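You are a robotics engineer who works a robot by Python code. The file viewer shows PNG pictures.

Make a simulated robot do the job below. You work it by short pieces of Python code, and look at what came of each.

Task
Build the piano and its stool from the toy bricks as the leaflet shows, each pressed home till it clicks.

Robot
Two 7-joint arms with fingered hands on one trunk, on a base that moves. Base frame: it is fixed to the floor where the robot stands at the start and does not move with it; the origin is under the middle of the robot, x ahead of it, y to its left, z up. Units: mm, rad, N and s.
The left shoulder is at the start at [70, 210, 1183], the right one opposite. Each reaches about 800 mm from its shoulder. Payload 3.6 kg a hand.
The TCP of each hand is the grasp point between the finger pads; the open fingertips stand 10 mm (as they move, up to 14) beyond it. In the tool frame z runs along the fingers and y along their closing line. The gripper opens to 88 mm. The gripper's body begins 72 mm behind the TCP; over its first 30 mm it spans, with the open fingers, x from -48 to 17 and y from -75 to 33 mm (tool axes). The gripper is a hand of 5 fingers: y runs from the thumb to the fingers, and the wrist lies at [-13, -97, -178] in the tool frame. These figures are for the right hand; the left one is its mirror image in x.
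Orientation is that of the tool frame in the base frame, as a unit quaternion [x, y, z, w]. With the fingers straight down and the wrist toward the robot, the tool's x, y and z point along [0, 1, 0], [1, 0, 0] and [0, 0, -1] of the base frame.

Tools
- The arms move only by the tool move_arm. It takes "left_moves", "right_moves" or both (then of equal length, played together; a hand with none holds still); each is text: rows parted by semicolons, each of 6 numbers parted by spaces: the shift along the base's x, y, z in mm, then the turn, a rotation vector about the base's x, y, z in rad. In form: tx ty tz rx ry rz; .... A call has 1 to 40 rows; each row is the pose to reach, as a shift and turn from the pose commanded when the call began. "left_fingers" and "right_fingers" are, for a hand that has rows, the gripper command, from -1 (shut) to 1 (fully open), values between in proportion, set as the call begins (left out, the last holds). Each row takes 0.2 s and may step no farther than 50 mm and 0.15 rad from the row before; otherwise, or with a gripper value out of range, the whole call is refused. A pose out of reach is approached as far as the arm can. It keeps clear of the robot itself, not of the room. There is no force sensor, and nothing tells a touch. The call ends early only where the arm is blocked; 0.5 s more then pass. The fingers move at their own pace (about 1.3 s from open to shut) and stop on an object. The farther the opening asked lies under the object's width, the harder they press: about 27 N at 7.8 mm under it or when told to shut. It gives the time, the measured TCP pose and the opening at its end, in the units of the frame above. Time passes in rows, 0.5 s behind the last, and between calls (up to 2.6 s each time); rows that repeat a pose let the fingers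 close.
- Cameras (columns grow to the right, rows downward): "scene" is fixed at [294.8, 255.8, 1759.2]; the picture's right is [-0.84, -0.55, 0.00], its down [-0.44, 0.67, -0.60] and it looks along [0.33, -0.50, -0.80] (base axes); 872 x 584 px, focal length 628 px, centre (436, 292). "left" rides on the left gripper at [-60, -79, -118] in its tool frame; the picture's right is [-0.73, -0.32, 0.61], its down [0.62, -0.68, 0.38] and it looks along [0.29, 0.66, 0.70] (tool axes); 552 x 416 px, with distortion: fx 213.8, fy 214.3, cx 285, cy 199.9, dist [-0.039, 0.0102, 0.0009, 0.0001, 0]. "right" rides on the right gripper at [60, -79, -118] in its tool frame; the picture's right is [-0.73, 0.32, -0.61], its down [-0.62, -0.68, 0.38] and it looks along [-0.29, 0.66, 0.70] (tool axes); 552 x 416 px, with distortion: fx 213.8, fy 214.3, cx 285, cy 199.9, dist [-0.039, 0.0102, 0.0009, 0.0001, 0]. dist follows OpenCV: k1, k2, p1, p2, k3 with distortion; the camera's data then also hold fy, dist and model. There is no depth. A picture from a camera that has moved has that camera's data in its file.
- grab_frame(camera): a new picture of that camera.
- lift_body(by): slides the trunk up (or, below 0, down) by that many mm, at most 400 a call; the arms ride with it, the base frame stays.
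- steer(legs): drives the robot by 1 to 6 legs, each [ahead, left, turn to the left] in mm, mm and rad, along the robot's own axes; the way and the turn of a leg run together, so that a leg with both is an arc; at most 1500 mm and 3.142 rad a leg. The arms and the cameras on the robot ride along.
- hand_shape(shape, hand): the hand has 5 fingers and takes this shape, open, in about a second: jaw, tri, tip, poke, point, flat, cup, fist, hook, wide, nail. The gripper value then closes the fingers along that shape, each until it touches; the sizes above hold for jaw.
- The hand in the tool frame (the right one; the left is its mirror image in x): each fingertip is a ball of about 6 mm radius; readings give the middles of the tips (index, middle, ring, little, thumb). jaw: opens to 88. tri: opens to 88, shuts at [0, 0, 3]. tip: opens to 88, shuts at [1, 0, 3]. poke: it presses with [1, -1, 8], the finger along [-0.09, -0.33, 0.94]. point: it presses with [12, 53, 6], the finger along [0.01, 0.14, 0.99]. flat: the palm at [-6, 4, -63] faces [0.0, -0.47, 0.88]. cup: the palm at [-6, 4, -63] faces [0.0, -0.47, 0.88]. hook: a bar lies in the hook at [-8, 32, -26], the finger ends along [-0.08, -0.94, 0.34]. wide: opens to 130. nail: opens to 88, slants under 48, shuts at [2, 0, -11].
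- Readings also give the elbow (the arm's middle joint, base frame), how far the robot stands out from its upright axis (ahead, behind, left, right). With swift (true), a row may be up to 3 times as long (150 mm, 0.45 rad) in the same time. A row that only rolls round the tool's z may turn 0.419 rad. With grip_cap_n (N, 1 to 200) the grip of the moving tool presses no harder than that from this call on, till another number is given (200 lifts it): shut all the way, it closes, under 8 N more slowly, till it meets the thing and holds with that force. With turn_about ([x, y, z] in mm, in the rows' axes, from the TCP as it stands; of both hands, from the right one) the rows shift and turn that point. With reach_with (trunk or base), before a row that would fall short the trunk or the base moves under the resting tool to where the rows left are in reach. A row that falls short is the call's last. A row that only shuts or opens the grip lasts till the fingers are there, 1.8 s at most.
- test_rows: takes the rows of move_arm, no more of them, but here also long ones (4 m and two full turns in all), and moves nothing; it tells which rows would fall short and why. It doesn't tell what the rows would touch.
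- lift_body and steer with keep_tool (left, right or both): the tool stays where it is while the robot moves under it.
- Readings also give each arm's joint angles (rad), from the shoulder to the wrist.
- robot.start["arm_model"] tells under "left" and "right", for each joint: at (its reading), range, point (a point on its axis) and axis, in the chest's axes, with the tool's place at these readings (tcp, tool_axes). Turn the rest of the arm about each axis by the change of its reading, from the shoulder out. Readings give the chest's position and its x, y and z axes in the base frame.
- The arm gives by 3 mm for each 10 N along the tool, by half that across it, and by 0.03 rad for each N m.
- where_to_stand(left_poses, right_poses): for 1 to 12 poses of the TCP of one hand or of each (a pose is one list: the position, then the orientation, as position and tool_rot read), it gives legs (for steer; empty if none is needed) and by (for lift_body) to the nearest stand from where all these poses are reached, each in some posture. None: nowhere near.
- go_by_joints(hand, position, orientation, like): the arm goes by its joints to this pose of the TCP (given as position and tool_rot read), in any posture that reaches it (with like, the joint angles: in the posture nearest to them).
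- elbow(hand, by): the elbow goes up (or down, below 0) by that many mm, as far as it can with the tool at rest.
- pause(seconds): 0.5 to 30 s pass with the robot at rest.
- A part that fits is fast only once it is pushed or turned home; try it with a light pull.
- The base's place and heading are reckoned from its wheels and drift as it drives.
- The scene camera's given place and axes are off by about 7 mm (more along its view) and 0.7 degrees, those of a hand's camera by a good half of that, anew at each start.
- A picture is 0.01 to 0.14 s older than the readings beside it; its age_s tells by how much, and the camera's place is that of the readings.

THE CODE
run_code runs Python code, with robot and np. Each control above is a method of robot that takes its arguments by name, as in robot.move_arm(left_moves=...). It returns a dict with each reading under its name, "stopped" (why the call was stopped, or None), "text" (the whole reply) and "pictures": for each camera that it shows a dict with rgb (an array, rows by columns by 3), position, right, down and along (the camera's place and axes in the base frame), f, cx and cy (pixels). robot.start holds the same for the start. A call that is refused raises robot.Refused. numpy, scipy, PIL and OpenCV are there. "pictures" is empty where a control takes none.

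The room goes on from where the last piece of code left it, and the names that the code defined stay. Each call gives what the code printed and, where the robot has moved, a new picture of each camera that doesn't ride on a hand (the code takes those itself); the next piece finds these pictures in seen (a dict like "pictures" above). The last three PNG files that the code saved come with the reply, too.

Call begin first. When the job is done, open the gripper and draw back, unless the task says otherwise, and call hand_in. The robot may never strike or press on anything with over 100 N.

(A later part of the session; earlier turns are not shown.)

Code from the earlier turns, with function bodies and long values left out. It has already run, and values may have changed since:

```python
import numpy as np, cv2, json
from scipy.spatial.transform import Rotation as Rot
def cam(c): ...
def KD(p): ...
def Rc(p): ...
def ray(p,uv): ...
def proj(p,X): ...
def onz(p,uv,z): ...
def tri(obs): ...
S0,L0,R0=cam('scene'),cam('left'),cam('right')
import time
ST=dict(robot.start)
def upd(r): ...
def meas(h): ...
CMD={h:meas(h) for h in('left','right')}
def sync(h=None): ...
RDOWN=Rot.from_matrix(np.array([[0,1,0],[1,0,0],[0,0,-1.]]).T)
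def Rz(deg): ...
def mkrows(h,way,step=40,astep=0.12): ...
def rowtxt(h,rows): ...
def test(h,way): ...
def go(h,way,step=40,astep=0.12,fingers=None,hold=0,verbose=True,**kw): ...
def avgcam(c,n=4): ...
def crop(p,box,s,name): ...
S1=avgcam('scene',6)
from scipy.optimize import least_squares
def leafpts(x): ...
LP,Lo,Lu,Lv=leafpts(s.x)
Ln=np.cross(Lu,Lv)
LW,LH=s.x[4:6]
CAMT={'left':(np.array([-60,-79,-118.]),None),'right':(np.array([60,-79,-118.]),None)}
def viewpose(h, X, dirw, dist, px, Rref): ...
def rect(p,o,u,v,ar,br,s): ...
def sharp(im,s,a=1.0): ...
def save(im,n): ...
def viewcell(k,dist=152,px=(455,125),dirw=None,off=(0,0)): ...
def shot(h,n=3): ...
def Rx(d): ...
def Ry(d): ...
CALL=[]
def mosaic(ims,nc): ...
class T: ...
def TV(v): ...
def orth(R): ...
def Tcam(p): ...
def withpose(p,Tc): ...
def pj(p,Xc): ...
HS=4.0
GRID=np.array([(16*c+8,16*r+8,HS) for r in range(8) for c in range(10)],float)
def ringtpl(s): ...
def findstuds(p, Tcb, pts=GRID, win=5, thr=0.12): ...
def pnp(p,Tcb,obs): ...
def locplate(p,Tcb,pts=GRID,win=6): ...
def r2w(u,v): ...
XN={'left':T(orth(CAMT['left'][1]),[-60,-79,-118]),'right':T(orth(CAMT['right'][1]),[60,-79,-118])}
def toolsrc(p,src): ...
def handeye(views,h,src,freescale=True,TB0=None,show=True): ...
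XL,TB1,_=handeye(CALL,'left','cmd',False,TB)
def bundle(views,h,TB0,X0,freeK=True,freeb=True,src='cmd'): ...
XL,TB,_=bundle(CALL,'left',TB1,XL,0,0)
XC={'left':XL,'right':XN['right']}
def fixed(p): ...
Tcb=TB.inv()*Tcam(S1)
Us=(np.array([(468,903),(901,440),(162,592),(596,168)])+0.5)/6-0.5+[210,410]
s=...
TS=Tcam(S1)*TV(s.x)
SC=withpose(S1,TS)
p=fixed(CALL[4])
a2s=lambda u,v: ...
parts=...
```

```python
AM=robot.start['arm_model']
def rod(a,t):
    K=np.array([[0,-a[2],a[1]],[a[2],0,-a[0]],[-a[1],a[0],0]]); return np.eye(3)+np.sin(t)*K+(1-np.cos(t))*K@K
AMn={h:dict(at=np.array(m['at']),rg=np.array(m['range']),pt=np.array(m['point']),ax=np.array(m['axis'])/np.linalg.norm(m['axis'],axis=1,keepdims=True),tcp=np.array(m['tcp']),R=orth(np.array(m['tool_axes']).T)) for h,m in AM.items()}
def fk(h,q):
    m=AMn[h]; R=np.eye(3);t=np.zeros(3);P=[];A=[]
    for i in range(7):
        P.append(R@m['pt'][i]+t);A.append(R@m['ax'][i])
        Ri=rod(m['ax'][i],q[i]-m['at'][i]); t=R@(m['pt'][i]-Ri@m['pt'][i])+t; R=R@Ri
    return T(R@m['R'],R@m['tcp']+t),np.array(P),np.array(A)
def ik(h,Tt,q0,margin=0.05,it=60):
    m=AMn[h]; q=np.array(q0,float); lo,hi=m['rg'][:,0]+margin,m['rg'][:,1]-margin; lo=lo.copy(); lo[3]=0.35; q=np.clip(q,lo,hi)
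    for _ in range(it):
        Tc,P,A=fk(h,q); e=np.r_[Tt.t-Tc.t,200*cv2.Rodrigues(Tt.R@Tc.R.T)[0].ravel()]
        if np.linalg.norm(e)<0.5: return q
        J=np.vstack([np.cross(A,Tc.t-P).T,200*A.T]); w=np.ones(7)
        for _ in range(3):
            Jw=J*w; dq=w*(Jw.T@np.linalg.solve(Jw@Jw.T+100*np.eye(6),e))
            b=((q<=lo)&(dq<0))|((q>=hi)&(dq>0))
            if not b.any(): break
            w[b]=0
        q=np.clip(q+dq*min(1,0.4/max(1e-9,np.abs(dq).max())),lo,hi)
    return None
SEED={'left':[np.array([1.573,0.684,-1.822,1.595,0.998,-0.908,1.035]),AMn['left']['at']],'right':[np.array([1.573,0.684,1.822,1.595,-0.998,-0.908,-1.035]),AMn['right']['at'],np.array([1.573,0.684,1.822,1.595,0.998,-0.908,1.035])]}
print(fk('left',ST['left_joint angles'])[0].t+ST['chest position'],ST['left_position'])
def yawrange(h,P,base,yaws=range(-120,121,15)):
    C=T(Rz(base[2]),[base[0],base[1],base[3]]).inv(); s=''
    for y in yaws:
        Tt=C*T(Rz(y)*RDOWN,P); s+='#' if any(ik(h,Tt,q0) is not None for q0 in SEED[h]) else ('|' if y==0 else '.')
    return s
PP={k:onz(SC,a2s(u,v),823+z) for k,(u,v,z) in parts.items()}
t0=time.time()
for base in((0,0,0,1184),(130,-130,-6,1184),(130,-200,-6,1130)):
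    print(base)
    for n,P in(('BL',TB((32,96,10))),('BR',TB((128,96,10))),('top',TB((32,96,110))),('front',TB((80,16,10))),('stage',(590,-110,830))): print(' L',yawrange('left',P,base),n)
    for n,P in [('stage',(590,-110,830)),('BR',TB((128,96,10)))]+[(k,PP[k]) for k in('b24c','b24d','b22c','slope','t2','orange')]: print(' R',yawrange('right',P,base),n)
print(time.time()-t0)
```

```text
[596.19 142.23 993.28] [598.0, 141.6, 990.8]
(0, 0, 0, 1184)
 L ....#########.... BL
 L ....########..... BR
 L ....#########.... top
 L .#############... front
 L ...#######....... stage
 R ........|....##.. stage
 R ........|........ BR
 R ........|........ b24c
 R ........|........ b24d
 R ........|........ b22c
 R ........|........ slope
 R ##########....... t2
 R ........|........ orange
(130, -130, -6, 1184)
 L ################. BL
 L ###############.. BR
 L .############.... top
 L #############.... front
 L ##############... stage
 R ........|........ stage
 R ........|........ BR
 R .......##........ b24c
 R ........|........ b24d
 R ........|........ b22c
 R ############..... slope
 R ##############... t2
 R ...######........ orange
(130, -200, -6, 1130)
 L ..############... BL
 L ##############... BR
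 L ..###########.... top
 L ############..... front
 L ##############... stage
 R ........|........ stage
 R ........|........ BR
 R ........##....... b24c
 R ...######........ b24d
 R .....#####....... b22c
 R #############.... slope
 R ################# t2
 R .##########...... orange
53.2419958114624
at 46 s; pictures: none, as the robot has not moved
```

```python
SEED['right']=[SEED['left'][0]]; SEED['left']=[SEED['left'][0]]
t0=time.time()
for base in((150,-160,-6,1150),(150,-230,-6,1150)):
    print(base)
    for n,P in(('BL',TB((32,96,10))),('BR',TB((128,96,10))),('top',TB((32,96,110))),('front',TB((80,16,10))),('stage',(590,-110,830))): print(' L',yawrange('left',P,base),n)
    for n,P in [('stage',(590,-110,830)),('BR',TB((128,96,10))),('BL',TB((32,96,10)))]+[(k,PP[k]) for k in('b24c','b24d','b22c','slope','t2','orange','red')]: print(' R',yawrange('right',P,base),n)
print(time.time()-t0)
```

```text
(150, -160, -6, 1150)
 L ##############... BL
 L ##############... BR
 L .###########..... top
 L ###########...... front
 L #############.... stage
 R ......########### stage
 R ........|........ BR
 R ........|........ BL
 R .....######...... b24c
 R ....####|........ b24d
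 R .....#####....... b22c
 R .#############... slope
 R ....############# t2
 R .##########...... orange
 R ...#######....... red
(150, -230, -6, 1150)
 L ..#############.. BL
 L ##############... BR
 L ..##########..... top
 L ############..... front
 L #############.... stage
 R .......########## stage
 R ........|........ BR
 R ........|........ BL
 R .....######...... b24c
 R ..########....... b24d
 R .....######...... b22c
 R ..#############.. slope
 R .....############ t2
 R .###########..... orange
 R ..##########..... red
10.863459587097168
at 46 s; pictures: none, as the robot has not moved
```

```python
print(test('left',[((430,220,1000),Rz(-6)*RDOWN)])[:200])
go('left',[((430,220,1000),Rz(-6)*RDOWN)],hold=1)
print(ST['stands out'])
p=shot('left'); crop(p,(0,0,552,416),2,'a.png')
for z in(50,150,250): print(z,onz(R0,(25,330),z),onz(fixed(CALL[5]),(501,154),z),onz(fixed(CALL[5]),(512,108),z))
print('cabinet foot',onz(SC,(598,378),0),onz(R0,(212,335),0))
```

```text
every row is in reach
left fingertips at the last pose, as now bent (base frame): [[436.0, 215.0, 997.0], [438.0, 229.0, 998.0], [440.0, 243.0, 1001.0], [443.0, 256.0, 1011.0], [418.0, 222.0, 998.0]]
left at [427.9 221.1 999.5] err [-2.1  1.1 -0.5] rot err [-0.17 -0.15  0.16] w 5.2 t 47.8
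[472.0, 267.0, 561.0, 580.0]
50 [ 178.28 -179.66   50.  ] [ 177.31 -216.03   50.  ] [  35.1  -367.51   50.  ]
150 [ 188.75 -193.42  150.  ] [ 217.38 -170.9   150.  ] [  89.69 -306.92  150.  ]
250 [ 199.22 -207.17  250.  ] [ 257.45 -125.77  250.  ] [ 144.27 -246.33  250.  ]
cabinet foot [ 411.75 -809.04    0.  ] [ 418.41 -806.28    0.  ]
at 48 s; pictures: scene, a.png
```

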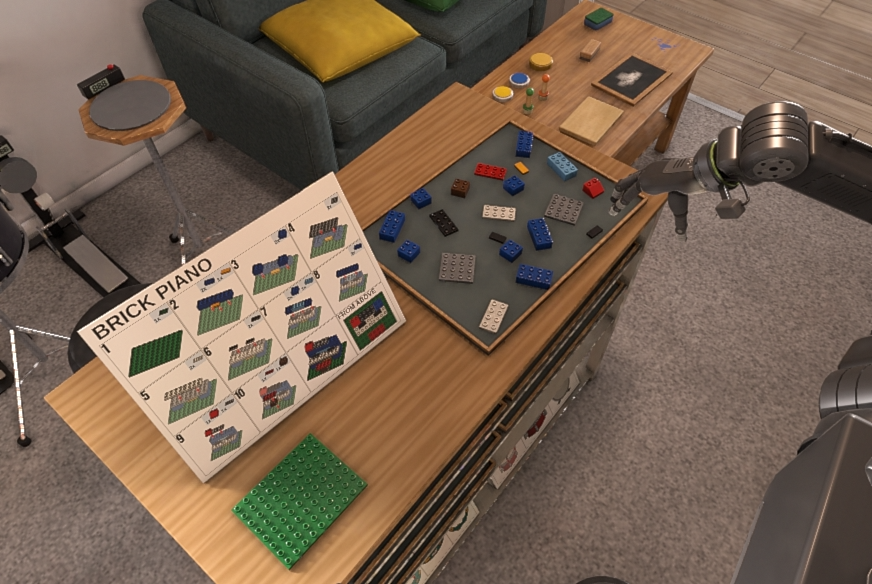

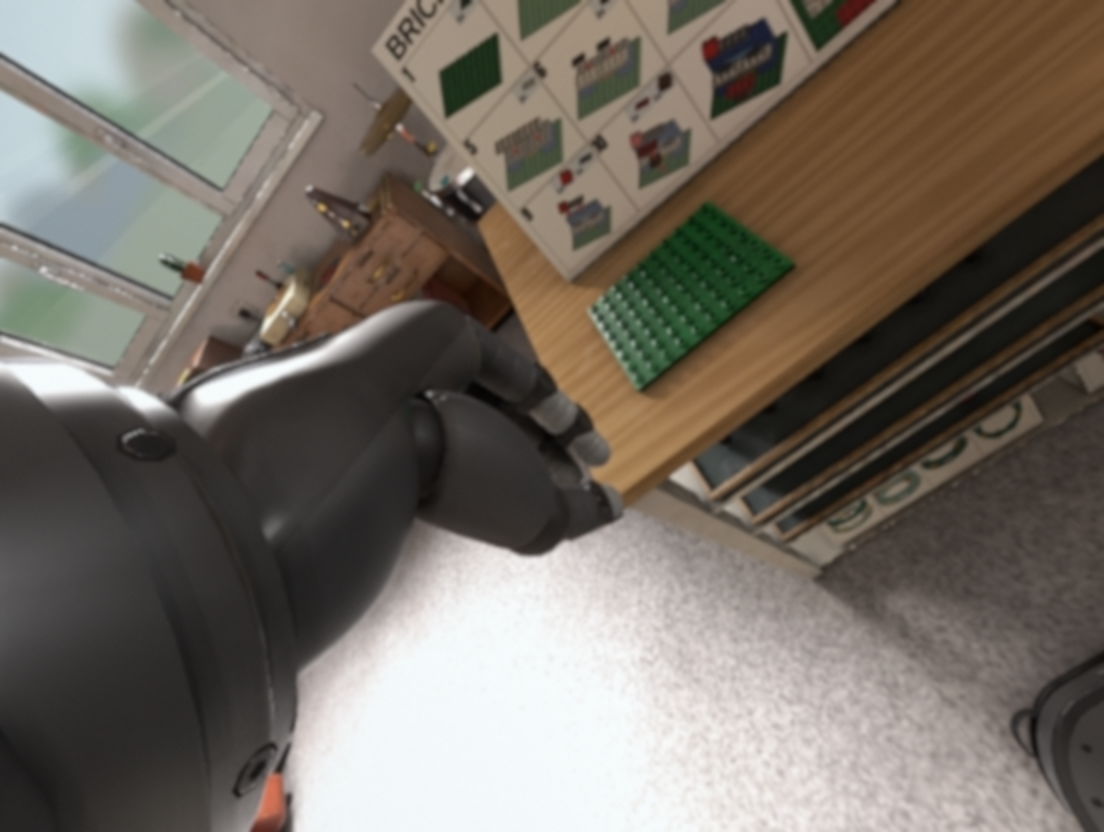

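```python
r=upd(robot.steer(legs=[[0,0,-0.1],[164,-184,0]])); print(r['text']); sync()
```

```text
clock: 50.8
left_position: [595.0, -24.4, 1000.7]
left_tool_rot: [0.778, 0.628, 0.0, 0.003]
left_grip_width: 5.2
left_shape: jaw
left_fingertips: [[-5.0, 9.5, 4.3], [8.8, 8.9, 3.1], [23.1, 10.1, -0.3], [35.7, 11.1, -9.4], [-0.3, -10.0, 2.8]]
left_joint angles: [2.037, 1.253, -2.115, 2.431, 0.972, -1.112, 1.232]
left_elbow: [378.9, 273.3, 1231.1]
right_position: [481.9, -635.4, 1108.5]
right_tool_rot: [0.743, 0.669, 0.0, 0.0]
right_grip_width: 87.5
right_shape: jaw
right_fingertips: [[5.3, 48.7, 2.2], [-9.7, 50.3, 2.7], [-22.9, 49.7, -0.1], [-36.5, 48.0, -16.2], [-0.5, -50.0, 1.4]]
right_joint angles: [-1.028, 1.346, 1.477, 2.257, 1.466, -1.405, 0.469]
right_elbow: [123.9, -711.5, 1167.7]
trunk travel left (down, up): [-724.0, 216.0]
robot x, y, heading: [146.7, -195.3, -0.11]
stands out: [471.0, 267.0, 562.0, 579.0]
chest position: [146.5, -198.0, 1188.3]
chest axes: [[0.9942, -0.1078, -0.001], [0.1078, 0.9942, 0.0], [0.001, -0.0002, 1.0]]
at 51 s; pictures: scene
```

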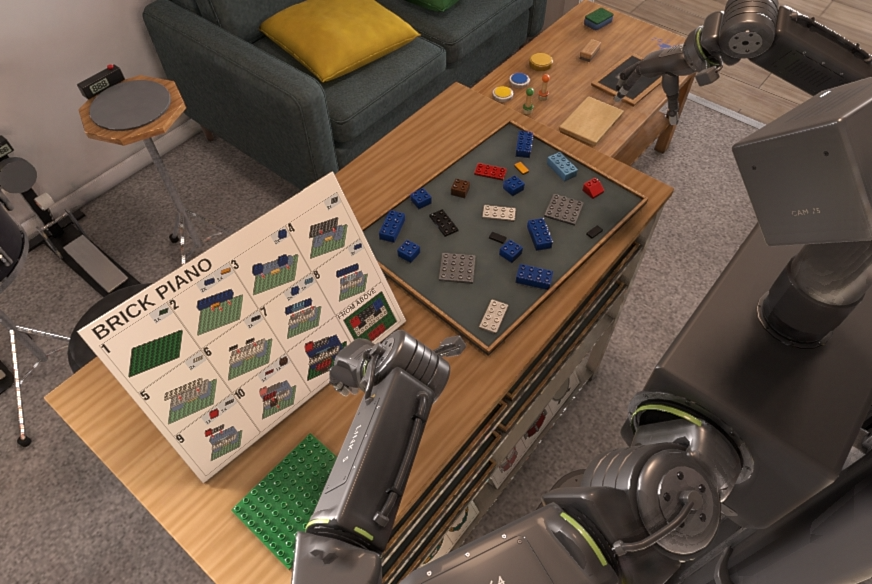

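```python
def chest(): return T(orth(np.array(ST['chest axes']).T),ST['chest position'])
def myik(h,P,Q,q0=None,margin=0.1): return ik(h,chest().inv()*T(Q,P),SEED[h][0] if q0 is None else q0,margin)
P,Q=np.array([600,-560,1020.]),Rz(-6)*RDOWN
q=myik('right',P,Q); print(q, chest()(fk('right',q)[1][3]))
try:
    r=upd(robot.go_by_joints(hand='right',position=list(P),orientation=list(Q.as_quat()),like=list(q))); print(r['text']); CMD['right']=(P,Q)
except robot.Refused as e: print(e)
```

```text
[ 1.82  1.35 -1.82  2.11  1.14 -1.09  0.88] [ 252.14 -713.99 1205.53]
clock: 55.3
left_position: [593.5, -23.3, 1000.1]
left_tool_rot: [0.778, 0.628, 0.0, 0.002]
left_grip_width: 5.2
left_shape: jaw
left_fingertips: [[-5.0, 9.5, 4.3], [8.8, 8.9, 3.1], [23.1, 10.1, -0.3], [35.7, 11.1, -9.4], [-0.3, -10.0, 2.8]]
left_joint angles: [2.033, 1.251, -2.128, 2.431, 0.956, -1.105, 1.241]
left_elbow: [380.2, 271.7, 1231.7]
right_position: [599.5, -560.8, 1017.7]
right_tool_rot: [0.743, 0.67, -0.001, -0.003]
right_grip_width: 87.5
right_shape: jaw
right_fingertips: [[5.3, 48.7, 2.2], [-9.7, 50.3, 2.7], [-22.9, 49.7, -0.1], [-36.5, 48.0, -16.2], [-0.5, -50.0, 1.4]]
right_joint angles: [1.627, 1.358, -1.609, 2.122, 1.115, -1.127, 0.867]
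right_elbow: [253.7, -717.4, 1194.8]
trunk travel left (down, up): [-731.0, 209.0]
robot x, y, heading: [146.7, -195.3, -0.11]
stands out: [556.0, 267.0, 562.0, 570.0]
chest position: [148.3, -199.0, 1190.3]
chest axes: [[0.9942, -0.1078, -0.0021], [0.1078, 0.9942, 0.0002], [0.0021, -0.0004, 1.0]]
at 55 s; pictures: scene
```

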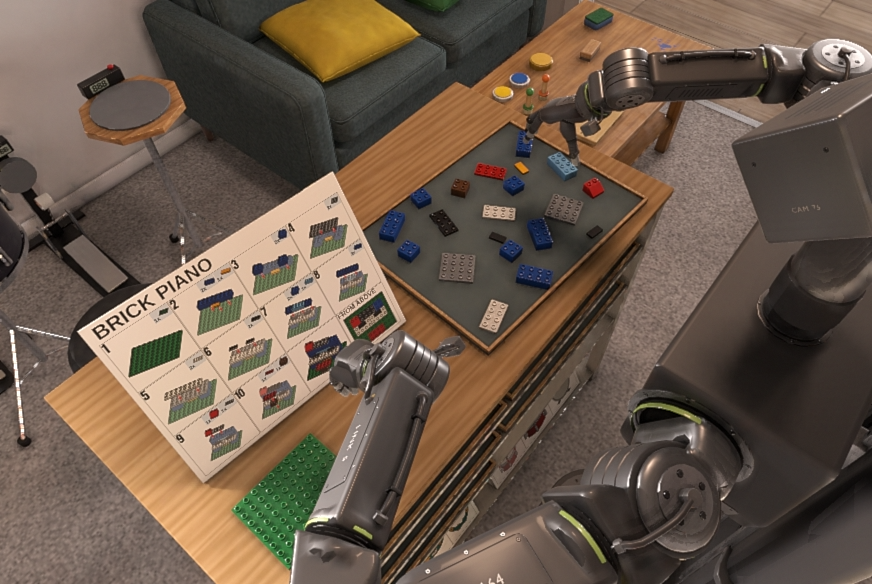

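```python
def grip(h,v,hold=1,verbose=False,**kw):
    return go(h,[CMD[h]],fingers=v,hold=hold,verbose=verbose,**kw)
ims=[];TIPS={}
for sh in('tri','tip','nail','jaw'):
    upd(robot.hand_shape(shape=sh,hand='right'))
    for v in(0.7,0.4,0.0,-0.3,-0.65,-1):
        grip('right',v,hold=2); TIPS[sh,v]=np.array(ST['right_fingertips'])
        print(sh,v,ST['right_grip_width'],ST['right_fingertips'])
        if v in(-0.3,-1): ims.append(shot('right',1)['rgb'][110:340,160:440])
save(cv2.resize(mosaic(ims,4),None,fx=1.5,fy=1.5,interpolation=cv2.INTER_CUBIC),'a.png')
print(ST['right_position'],ST['clock'])
```

```text
tri 0.7 73.8 [[6.7, 43.0, 3.3], [-6.3, 43.5, 3.0], [-20.7, -7.0, -47.2], [-31.2, -7.1, -52.2], [0.0, -43.9, 1.9]]
tri 0.4 59.1 [[6.8, 35.9, 2.9], [-6.7, 37.1, 2.7], [-21.1, -6.0, -46.3], [-30.0, -7.1, -51.7], [-0.7, -37.0, 2.5]]
tri 0.0 43.1 [[8.4, 27.3, 2.9], [-7.5, 27.4, 2.9], [-20.8, -5.9, -46.2], [-30.0, -7.1, -51.7], [-0.2, -27.4, 2.4]]
tri -0.3 30.9 [[8.3, 21.5, 4.4], [-6.6, 20.3, 3.2], [-20.3, -6.2, -46.4], [-31.0, -7.3, -51.0], [0.4, -21.0, 1.4]]
tri -0.65 13.3 [[7.7, 12.5, 4.2], [-6.7, 12.5, 3.3], [-20.3, -6.2, -46.4], [-31.0, -7.3, -51.0], [0.0, -14.2, 2.9]]
tri -1 0.0 [[6.9, -0.2, 1.6], [-7.7, 1.3, 1.9], [-21.3, -6.5, -50.9], [-30.3, -5.4, -55.7], [0.1, 4.7, -0.5]]
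tip 0.7 73.9 [[0.8, 44.6, 3.2], [-8.5, -3.4, -38.6], [-20.8, -5.4, -47.4], [-30.1, -6.9, -52.4], [0.1, -44.4, 2.8]]
tip 0.4 61.8 [[1.2, 35.9, 2.4], [-8.5, -3.4, -38.6], [-20.7, -5.3, -46.6], [-30.1, -6.9, -52.4], [0.3, -36.8, 3.0]]
tip 0.0 43.2 [[-0.2, 28.2, 2.7], [-8.3, -2.6, -39.9], [-20.7, -5.3, -46.6], [-30.1, -6.5, -53.1], [-0.3, -28.8, 2.3]]
tip -0.3 30.9 [[0.0, 20.9, 2.9], [-7.4, -3.6, -40.2], [-20.7, -5.3, -46.6], [-30.8, -6.0, -51.9], [-0.1, -22.3, 1.7]]
tip -0.65 16.3 [[0.8, 13.1, 3.4], [-7.2, -2.4, -38.2], [-20.7, -5.3, -46.6], [-31.4, -7.6, -51.9], [-0.2, -14.5, 2.2]]
tip -1 0.0 [[5.1, -14.3, -5.9], [-8.7, 0.1, -43.7], [-20.1, -5.7, -51.3], [-30.2, -7.0, -56.1], [-4.6, 10.5, -4.3]]
nail 0.7 74.2 [[-0.3, 43.0, 2.6], [-7.0, -3.6, -39.6], [-21.8, -6.2, -46.3], [-30.7, -6.0, -52.1], [-0.5, -42.8, 3.6]]
nail 0.4 61.2 [[-0.6, 36.9, -3.3], [-8.3, -4.2, -40.2], [-21.8, -6.2, -46.3], [-31.5, -7.4, -51.9], [0.6, -37.3, -3.5]]
nail 0.0 43.3 [[-0.8, 28.4, -10.5], [-8.1, -2.9, -39.1], [-21.8, -6.2, -46.3], [-29.4, -6.9, -51.9], [-0.3, -28.4, -10.4]]
nail -0.3 31.1 [[1.2, 20.9, -11.7], [-8.1, -2.9, -39.1], [-21.8, -6.2, -46.3], [-31.8, -6.1, -53.0], [0.8, -22.2, -11.4]]
nail -0.65 14.6 [[2.9, 13.6, -9.6], [-7.4, -3.7, -38.7], [-21.1, -6.5, -47.4], [-31.8, -6.1, -53.0], [2.5, -14.6, -10.6]]
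nail -1 0.0 [[3.8, 1.5, -10.9], [-6.6, -3.2, -44.6], [-21.7, -5.7, -51.3], [-29.4, -6.4, -56.0], [1.2, -4.7, -12.0]]
jaw 0.7 72.7 [[4.8, 42.8, 3.2], [-8.8, 43.0, 3.6], [-23.0, 43.9, -0.6], [-35.3, 42.6, -13.0], [0.1, -44.1, 2.0]]
jaw 0.4 62.2 [[5.1, 36.0, 4.1], [-8.4, 36.3, 2.4], [-23.3, 38.1, 0.3], [-36.0, 39.1, -11.2], [0.3, -37.0, 2.9]]
jaw 0.0 43.4 [[4.6, 27.2, 4.0], [-9.6, 27.3, 3.2], [-23.3, 28.7, -0.2], [-35.7, 30.1, -9.7], [-0.7, -28.1, 2.3]]
jaw -0.3 31.5 [[4.9, 21.2, 3.3], [-8.5, 21.0, 3.0], [-23.1, 22.3, 0.3], [-35.9, 24.1, -8.7], [-0.4, -21.5, 2.4]]
jaw -0.65 14.6 [[4.7, 13.4, 3.6], [-9.3, 13.3, 2.8], [-22.6, 14.4, 0.2], [-35.8, 16.2, -9.8], [0.6, -14.5, 2.6]]
jaw -1 0.0 [[4.2, -0.8, 2.4], [-11.8, 2.7, 2.8], [-23.1, 2.4, -0.5], [-36.4, 3.6, -9.8], [-2.3, 4.0, 0.1]]
[599.5, -559.7, 1020.5] 92.8
at 93 s; pictures: scene, a.png
```

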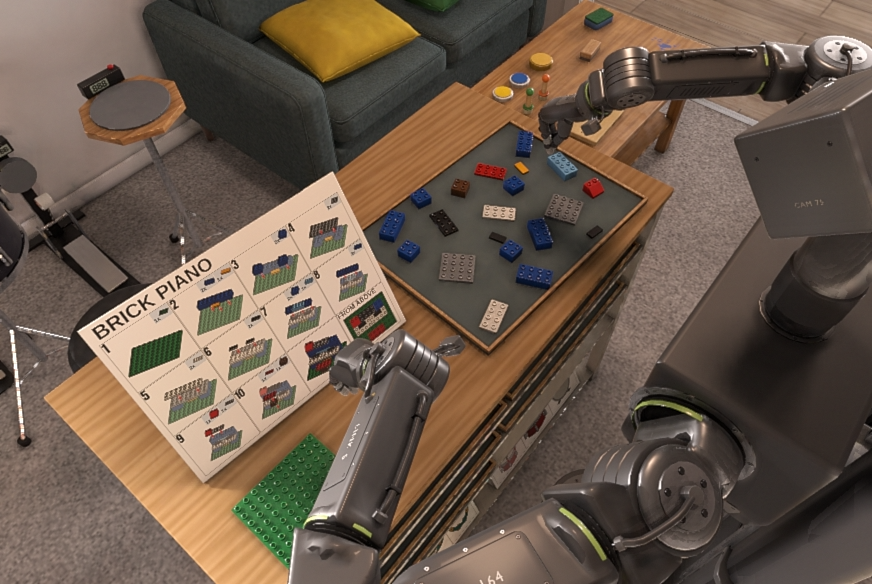

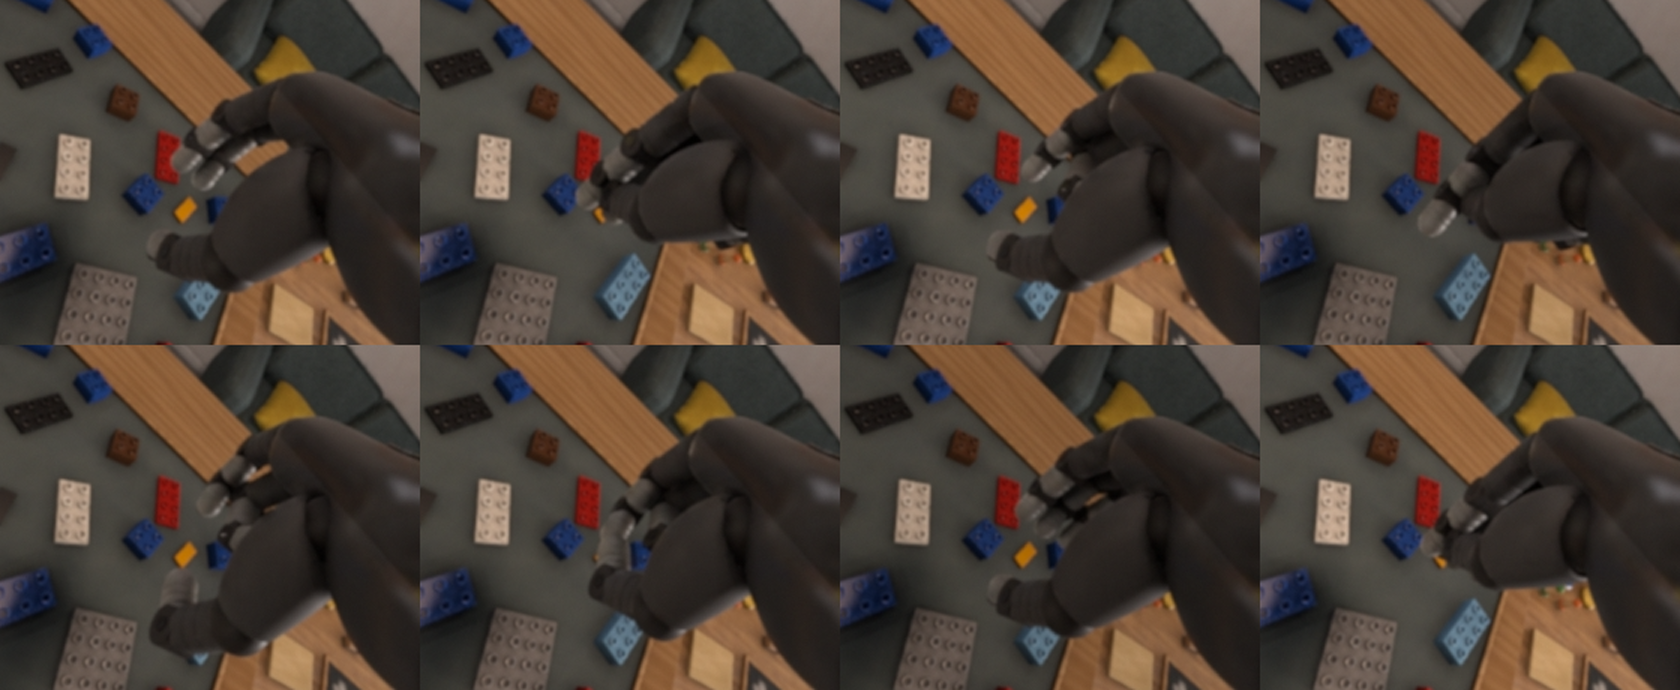

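```python
upd(robot.hand_shape(shape='tri',hand='right')); upd(robot.hand_shape(shape='tri',hand='left'))
grip('left',-0.3); grip('right',-0.3)
CL2=[];E=[]
for P,Q in [((630,130,930),Rz(-6)),((640,160,890),Rz(-6)),((640,120,880),Rz(-6)),((650,160,900),Rz(25)),((620,160,900),Rz(-50)),((620,150,900),Rz(-96)),((640,190,920),Rz(-96))]:
    t=test('left',[(P,Q*RDOWN)])
    if not t.startswith('every'): print(P,t[:300]); continue
    go('left',[(P,Q*RDOWN)],hold=2,verbose=False); p=shot('left')
    Tcb,obs,e=locplate(p,TB.inv()*Tcam(fixed(p)),win=7); p['Tcb']=Tcb;p['obs']=obs; CL2.append(p)
    E.append(np.r_[p['tcp']-p['cmd'][0],np.degrees((p['q']*p['cmd'][1].inv()).as_rotvec())])
    print(len(obs),round(e,2),Tcam(fixed(p))*Tcb.inv(),E[-1],p['joints'])
print(np.mean(E,0))
save(rect(withpose(CL2[1],CL2[1]['Tcb']),np.array([0,0,HS]),np.array([1.,0,0]),np.array([0,1.,0]),(-20,180),(-20,148),4),'a.png')
```

```text
72 0.12 T(t=[587.42 208.75 827.89], ypr=[-96.49   0.12   0.15]) [-0.3  -0.5   0.1   0.01  0.16 -0.16] [ 1.88  1.58 -2.18  2.12  0.95 -0.81  0.8 ]
64 0.11 T(t=[588.02 208.97 827.56], ypr=[-96.46   0.29   0.  ]) [-1.4  -0.5   0.4  -0.07  0.25 -0.32] [ 1.79  1.55 -2.22  1.98  0.93 -0.64  0.76]
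57 0.09 T(t=[587.71 207.98 828.06], ypr=[-96.52   0.09   0.07]) [-1.1   0.    0.2   0.01  0.16 -0.16] [ 1.73  1.46 -2.21  2.04  0.76 -0.68  1.01]
77 0.13 T(t=[587.58 208.64 828.03], ypr=[-96.86   0.29  -0.05]) [-1.    0.2   1.5   0.    0.    0.07] [ 1.71  1.43 -2.12  2.05  0.69 -1.05  1.51]
57 0.11 T(t=[587.16 208.9  826.82], ypr=[-96.57  -0.1    0.26]) [-0.1   0.1   1.   -0.15  0.07 -0.23] [ 1.66  1.56 -2.03  1.78  2.   -0.69 -0.84]
45 0.16 T(t=[587.5  208.69 826.13], ypr=[-96.84  -0.64   0.24]) [-1.2   0.    1.   -0.34  0.02  0.16] [ 1.57  1.32 -1.96  1.46  2.32 -1.18 -1.71]
47 0.18 T(t=[587.17 207.85 828.25], ypr=[-96.88   0.02  -0.02]) [ 0.2   0.8  -0.2  -0.23  0.01  0.27] [ 1.57  1.28 -1.91  1.25  2.35 -1.33 -1.8 ]
[-0.7   0.01  0.57 -0.11  0.1  -0.06]
at 110 s; pictures: scene, a.png
```

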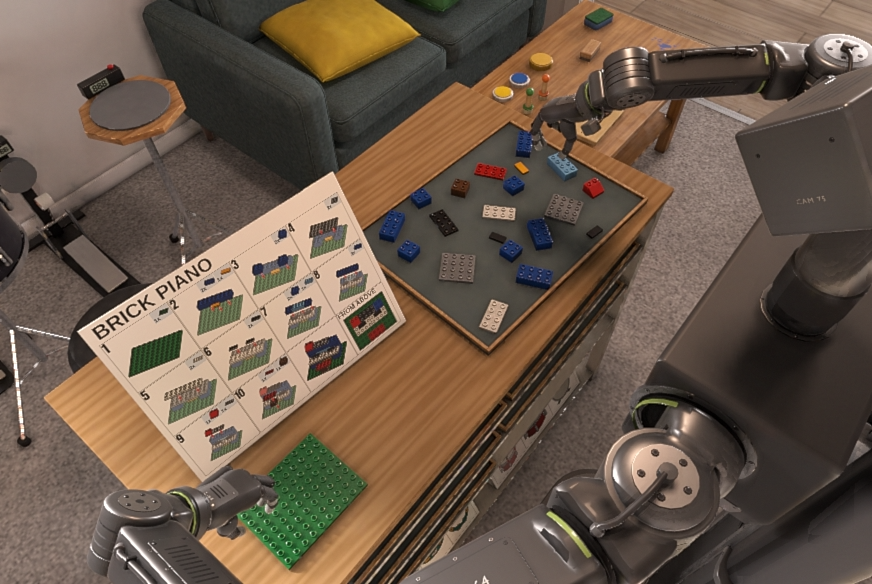

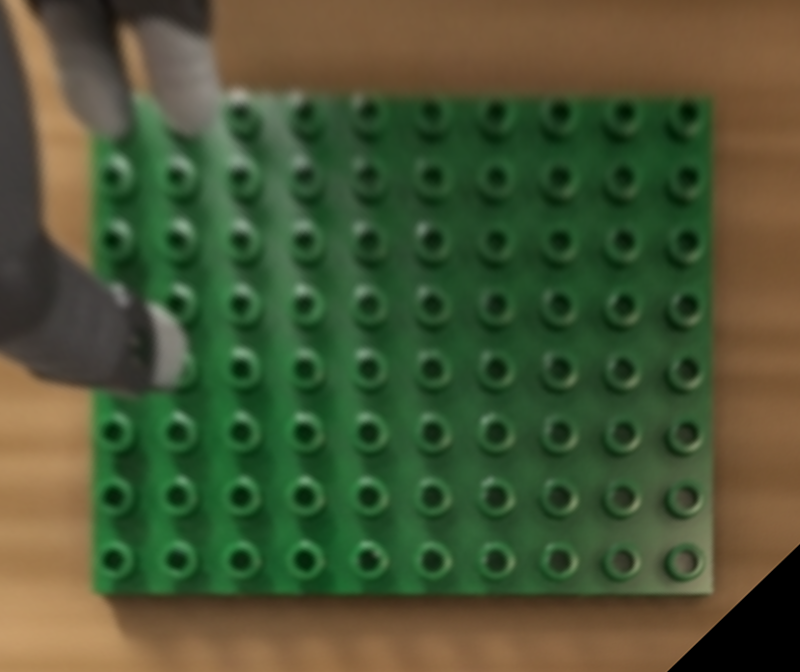

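```python
_,TBn,_=bundle(CL2,'left',TB,XL,0,0)
def handpts(h):
    sx=1 if h=='right' else -1
    P=[(x*sx,y,z) for x in(-48,20) for y in(-57,62) for z in(-109,-30)]+[(x*sx,y,9) for x in(-14,14) for y in(-45,45)]
    P+=[((60+a)*sx,-79+b,-118+c) for a in(-25,25) for b in(-25,25) for c in(-25,25)]+[((-13+a)*sx,-97+b,-178+c) for a in(-55,55) for b in(-55,55) for c in(-55,55)]
    return np.array(P,float)
def clearance(h,P,Q):
    W=T(Q,P)(handpts(h))-Lo; a,b,n=W@Lu,W@Lv,W@Ln
    da=np.maximum(0,np.maximum(-25-a,a-LW-5)); db=np.maximum(0,b-LH); d=np.sqrt(da**2+db**2+np.maximum(n,0)**2)
    return round(d.min()),round((W[:,2]+Lo[2]).min()-821)
LPARK=(np.array([600,300,1010.]),Rz(-30)*RDOWN)
print(clearance('left',*LPARK),test('left',[LPARK])[:100])
go('left',[((630,200,980),None),LPARK])
C=TBn((80,64,0)); cand=[]
for P,Q in [((600,-70,950),Rz(0)),((620,-60,930),Rz(25)),((620,-40,930),Rz(55)),((600,-20,930),Rz(80)),((640,-50,900),Rz(10)*Rx(20)),((600,-20,960),Rz(40)*Ry(-15)),((640,-30,920),Rz(45)*Rx(25)),((620,0,900),Rz(60)*Rx(15)),((640,-60,980),Rz(-20)*Rx(20)),((590,-40,1000),Rz(30)),((630,-20,900),Rz(30)*Rx(10)*Ry(-15))]:
    Q=Q*RDOWN; Tc=T(Q,P)*XC['right']; uv=pj(R0,Tc.inv()(TBn(GRID[[0,9,70,79]])))
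    ok=myik('right',P,Q) is not None
    print(P,ok,clearance('right',P,Q),uv.round().tolist()); 
    if ok: cand.append((P,Q))
```

```text
cost 183.6 X.t [  -59.59   -76.12 -2724.11] dR [-1.32 -0.7  -0.67] T(t=[ 584.84  206.84 3431.42], ypr=[-95.32   0.     0.  ]) K [-0. -0. -0.  0.  0.] b 2.297253553183681e-06 dev [0.03 0.02 0.31 0.02 0.02 0.15]
(219, 180) every row is in reach
left fingertips at the last pose, as now bent (base frame): [[614.0, 283.0, 10
left at [ 600.9  300.3 1010.6] err [0.9 0.3 0.6] rot err [-0.06  0.1  -0.25] w 29.9 t 115.6
(600, -70, 950) True (112, 120) [[120.0, 337.0], [105.0, 327.0], [107.0, 352.0], [90.0, 342.0]]
(620, -60, 930) True (80, 100) [[108.0, 348.0], [101.0, 331.0], [89.0, 359.0], [82.0, 341.0]]
(620, -40, 930) True (92, 100) [[86.0, 358.0], [92.0, 335.0], [64.0, 361.0], [72.0, 337.0]]
(600, -20, 930) True (128, 100) [[65.0, 357.0], [83.0, 334.0], [47.0, 352.0], [66.0, 328.0]]
(640, -50, 900) True (40, 66) [[215.0, 382.0], [203.0, 370.0], [205.0, 397.0], [192.0, 384.0]]
(600, -20, 960) True (134, 119) [[-49.0, 525.0], [-35.0, 476.0], [-122.0, 577.0], [-95.0, 513.0]]
(640, -30, 920) True (49, 85) [[225.0, 412.0], [221.0, 389.0], [210.0, 419.0], [207.0, 396.0]]
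(620, 0, 900) True (74, 67) [[164.0, 388.0], [168.0, 366.0], [148.0, 390.0], [153.0, 367.0]]
(640, -60, 980) True (97, 146) [[221.0, 364.0], [204.0, 361.0], [217.0, 380.0], [199.0, 378.0]]
(590, -40, 1000) True (144, 170) [[99.0, 352.0], [93.0, 333.0], [78.0, 363.0], [72.0, 343.0]]
(630, -20, 900) True (68, 57) [[77.0, 508.0], [72.0, 477.0], [43.0, 543.0], [40.0, 505.0]]
at 116 s; pictures: scene
```

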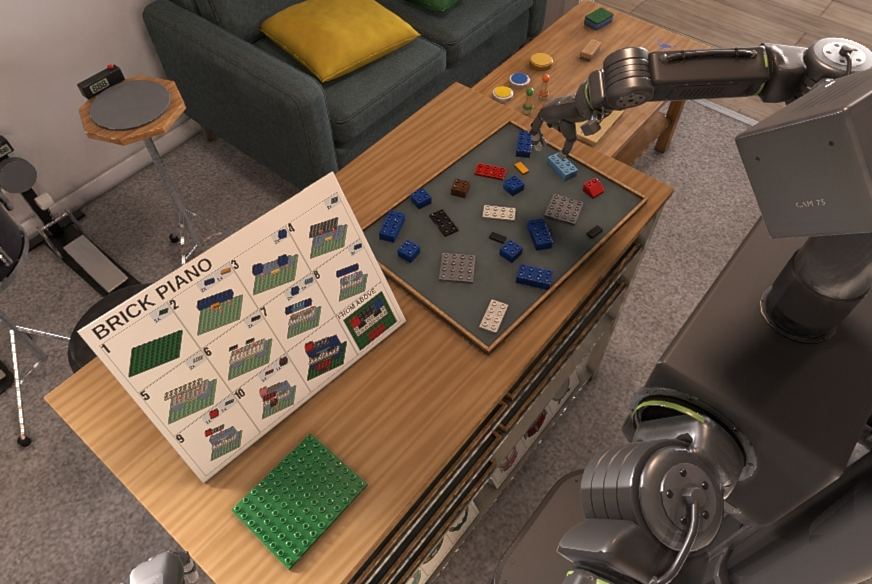

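```python
def platefit(views,TB0,fixz=None):
    yaw0=TB0.q.as_euler('ZYX',degrees=True)[0]; n=len(views)
    OB=[(np.array([o[0] for o in p['obs']]),np.array([o[1] for o in p['obs']])) for p in views]
    un=lambda v:T(Rz(yaw0+v[3]),TB0.t+v[:3])
    def f(v):
        B=un(v); r=[]
        for i,p in enumerate(views):
            d=v[4+6*i:10+6*i]; Tc=B.inv()*toolsrc(p,'cmd')*TV(d)*XC[p['name']]
            r+=[((pj(p,Tc.inv()(OB[i][0]))-OB[i][1])/0.25).ravel(),d[:3]/0.4,d[3:]/0.12]
        return np.concatenate(r+[[v[2]*(20 if fixz else 0)]])
    s=least_squares(f,np.zeros(4+6*n),loss='soft_l1'); return un(s.x),s.x[4:].reshape(-1,6)
TB,dv=platefit(CL2,TB); print(TB); print(dv)
cand=[]
for P,Q in [((600,-70,950),Rz(0)),((620,-60,930),Rz(25)),((620,-40,930),Rz(55)),((600,-20,930),Rz(80)),((630,-50,900),Rz(10)*Rx(20)),((600,-20,960),Rz(40)*Ry(-15)),((630,-30,920),Rz(45)*Rx(25)),((620,0,900),Rz(60)*Rx(15)),((640,-60,980),Rz(-20)*Rx(20)),((590,-40,1000),Rz(30)),((630,-20,900),Rz(30)*Rx(10)*Ry(-15))]:
    Q=Q*RDOWN; Tc=T(Q,P)*XC['right']; uv=pj(R0,Tc.inv()(TB(GRID[[0,9,70,79]])))
    ok=myik('right',P,Q) is not None
    print(P,ok,clearance('right',P,Q),uv.round().tolist()); 
    if ok: cand.append((P,Q))
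print(test('right',[((560,-300,1000),RDOWN),cand[0]])[:200])
```

```text
T(t=[587.42 208.56 827.65], ypr=[-96.63   0.     0.  ])
[[-0.21 -0.    0.25  0.08 -0.05  0.12]
 [-0.39 -0.67 -0.33  0.01 -0.22  0.15]
 [ 0.47 -0.45  0.36  0.04 -0.03  0.09]
 [ 0.36  0.17  0.06  0.06 -0.18 -0.23]
 [ 0.02  0.62 -0.39  0.1  -0.05  0.06]
 [ 0.25  0.45 -0.4   0.28 -0.   -0.16]
 [ 0.2  -0.95  0.41  0.05  0.01 -0.23]]
(600, -70, 950) True (112, 120) [[-94.0, 74.0], [87.0, 212.0], [81.0, 58.0], [180.0, 153.0]]
(620, -60, 930) True (80, 100) [[72.0, 54.0], [122.0, 180.0], [183.0, 72.0], [226.0, 164.0]]
(620, -40, 930) True (92, 100) [[200.0, 88.0], [184.0, 175.0], [267.0, 122.0], [269.0, 199.0]]
(600, -20, 930) True (128, 100) [[270.0, 135.0], [231.0, 197.0], [317.0, 177.0], [298.0, 245.0]]
(630, -50, 900) True (49, 66) [[31.0, 146.0], [123.0, 246.0], [144.0, 115.0], [222.0, 183.0]]
(600, -20, 960) True (134, 119) [[140.0, 136.0], [154.0, 234.0], [214.0, 155.0], [239.0, 230.0]]
(630, -30, 920) True (57, 85) [[183.0, 142.0], [190.0, 224.0], [256.0, 142.0], [282.0, 212.0]]
(620, 0, 900) True (74, 67) [[226.0, 125.0], [209.0, 214.0], [297.0, 147.0], [307.0, 230.0]]
(640, -60, 980) True (97, 146) [[-87.0, 326.0], [114.0, 350.0], [40.0, 212.0], [167.0, 244.0]]
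(590, -40, 1000) True (144, 170) [[131.0, 114.0], [160.0, 209.0], [207.0, 121.0], [235.0, 195.0]]
(630, -20, 900) True (68, 57) [[89.0, 122.0], [135.0, 237.0], [193.0, 133.0], [244.0, 212.0]]
every row is in reach
right fingertips at the last pose, as now bent (base frame): [[622.0, -63.0, 947.0], [621.0, -77.0, 947.0], [594.0, -91.0, 996.0], [593.0, -100.0, 1002.0], [578.0, -70.0, 948.0]]
at 116 s; pictures: scene
```

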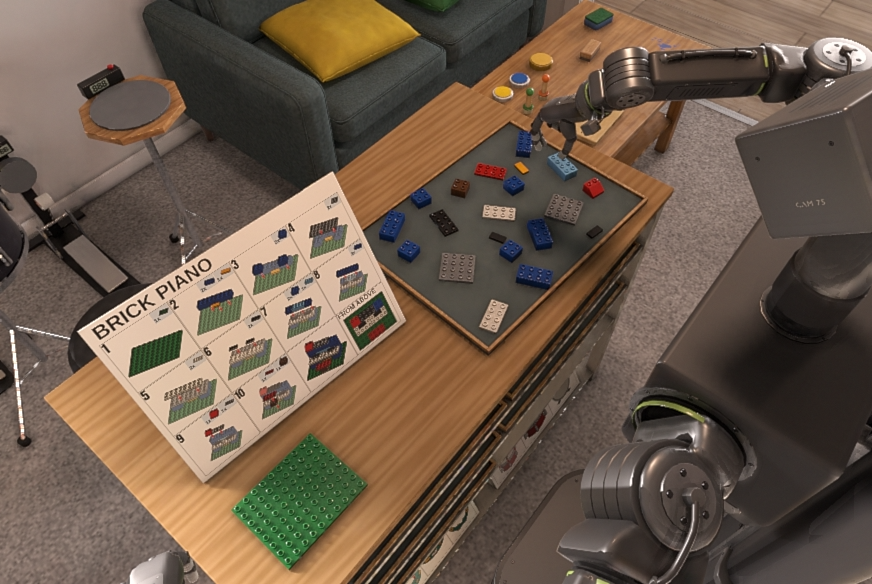

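```python
go('right',[((560,-300,1000),RDOWN)])
CR=[];E=[]
for P,Q in [cand[i] for i in(0,1,2,3,7,6,10,4,5,9)]:
    t=test('right',[(P,Q)])
    if not t.startswith('every'): print(P,t[:300]); continue
    go('right',[(P,Q)],hold=2,verbose=False); p=shot('right'); CR.append(p)
    E.append(np.r_[p['tcp']-p['cmd'][0],np.degrees((p['q']*p['cmd'][1].inv()).as_rotvec())])
print(np.mean(E,0))
save(mosaic([rect(withpose(p,TB.inv()*Tcam(fixed(p))),np.array([0,0,HS]),np.array([1.,0,0]),np.array([0,1.,0]),(-20,180),(-20,148),2) for p in CR],4),'a.png')
```

```text
right at [ 559.9 -299.1  998.9] err [-0.1  0.9 -1.1] rot err [-0.08  0.08 -0.32] w 30.5 t 117.7
[ 0.23 -0.09 -0.21 -0.01 -0.   -0.06]
at 133 s; pictures: scene, a.png
```

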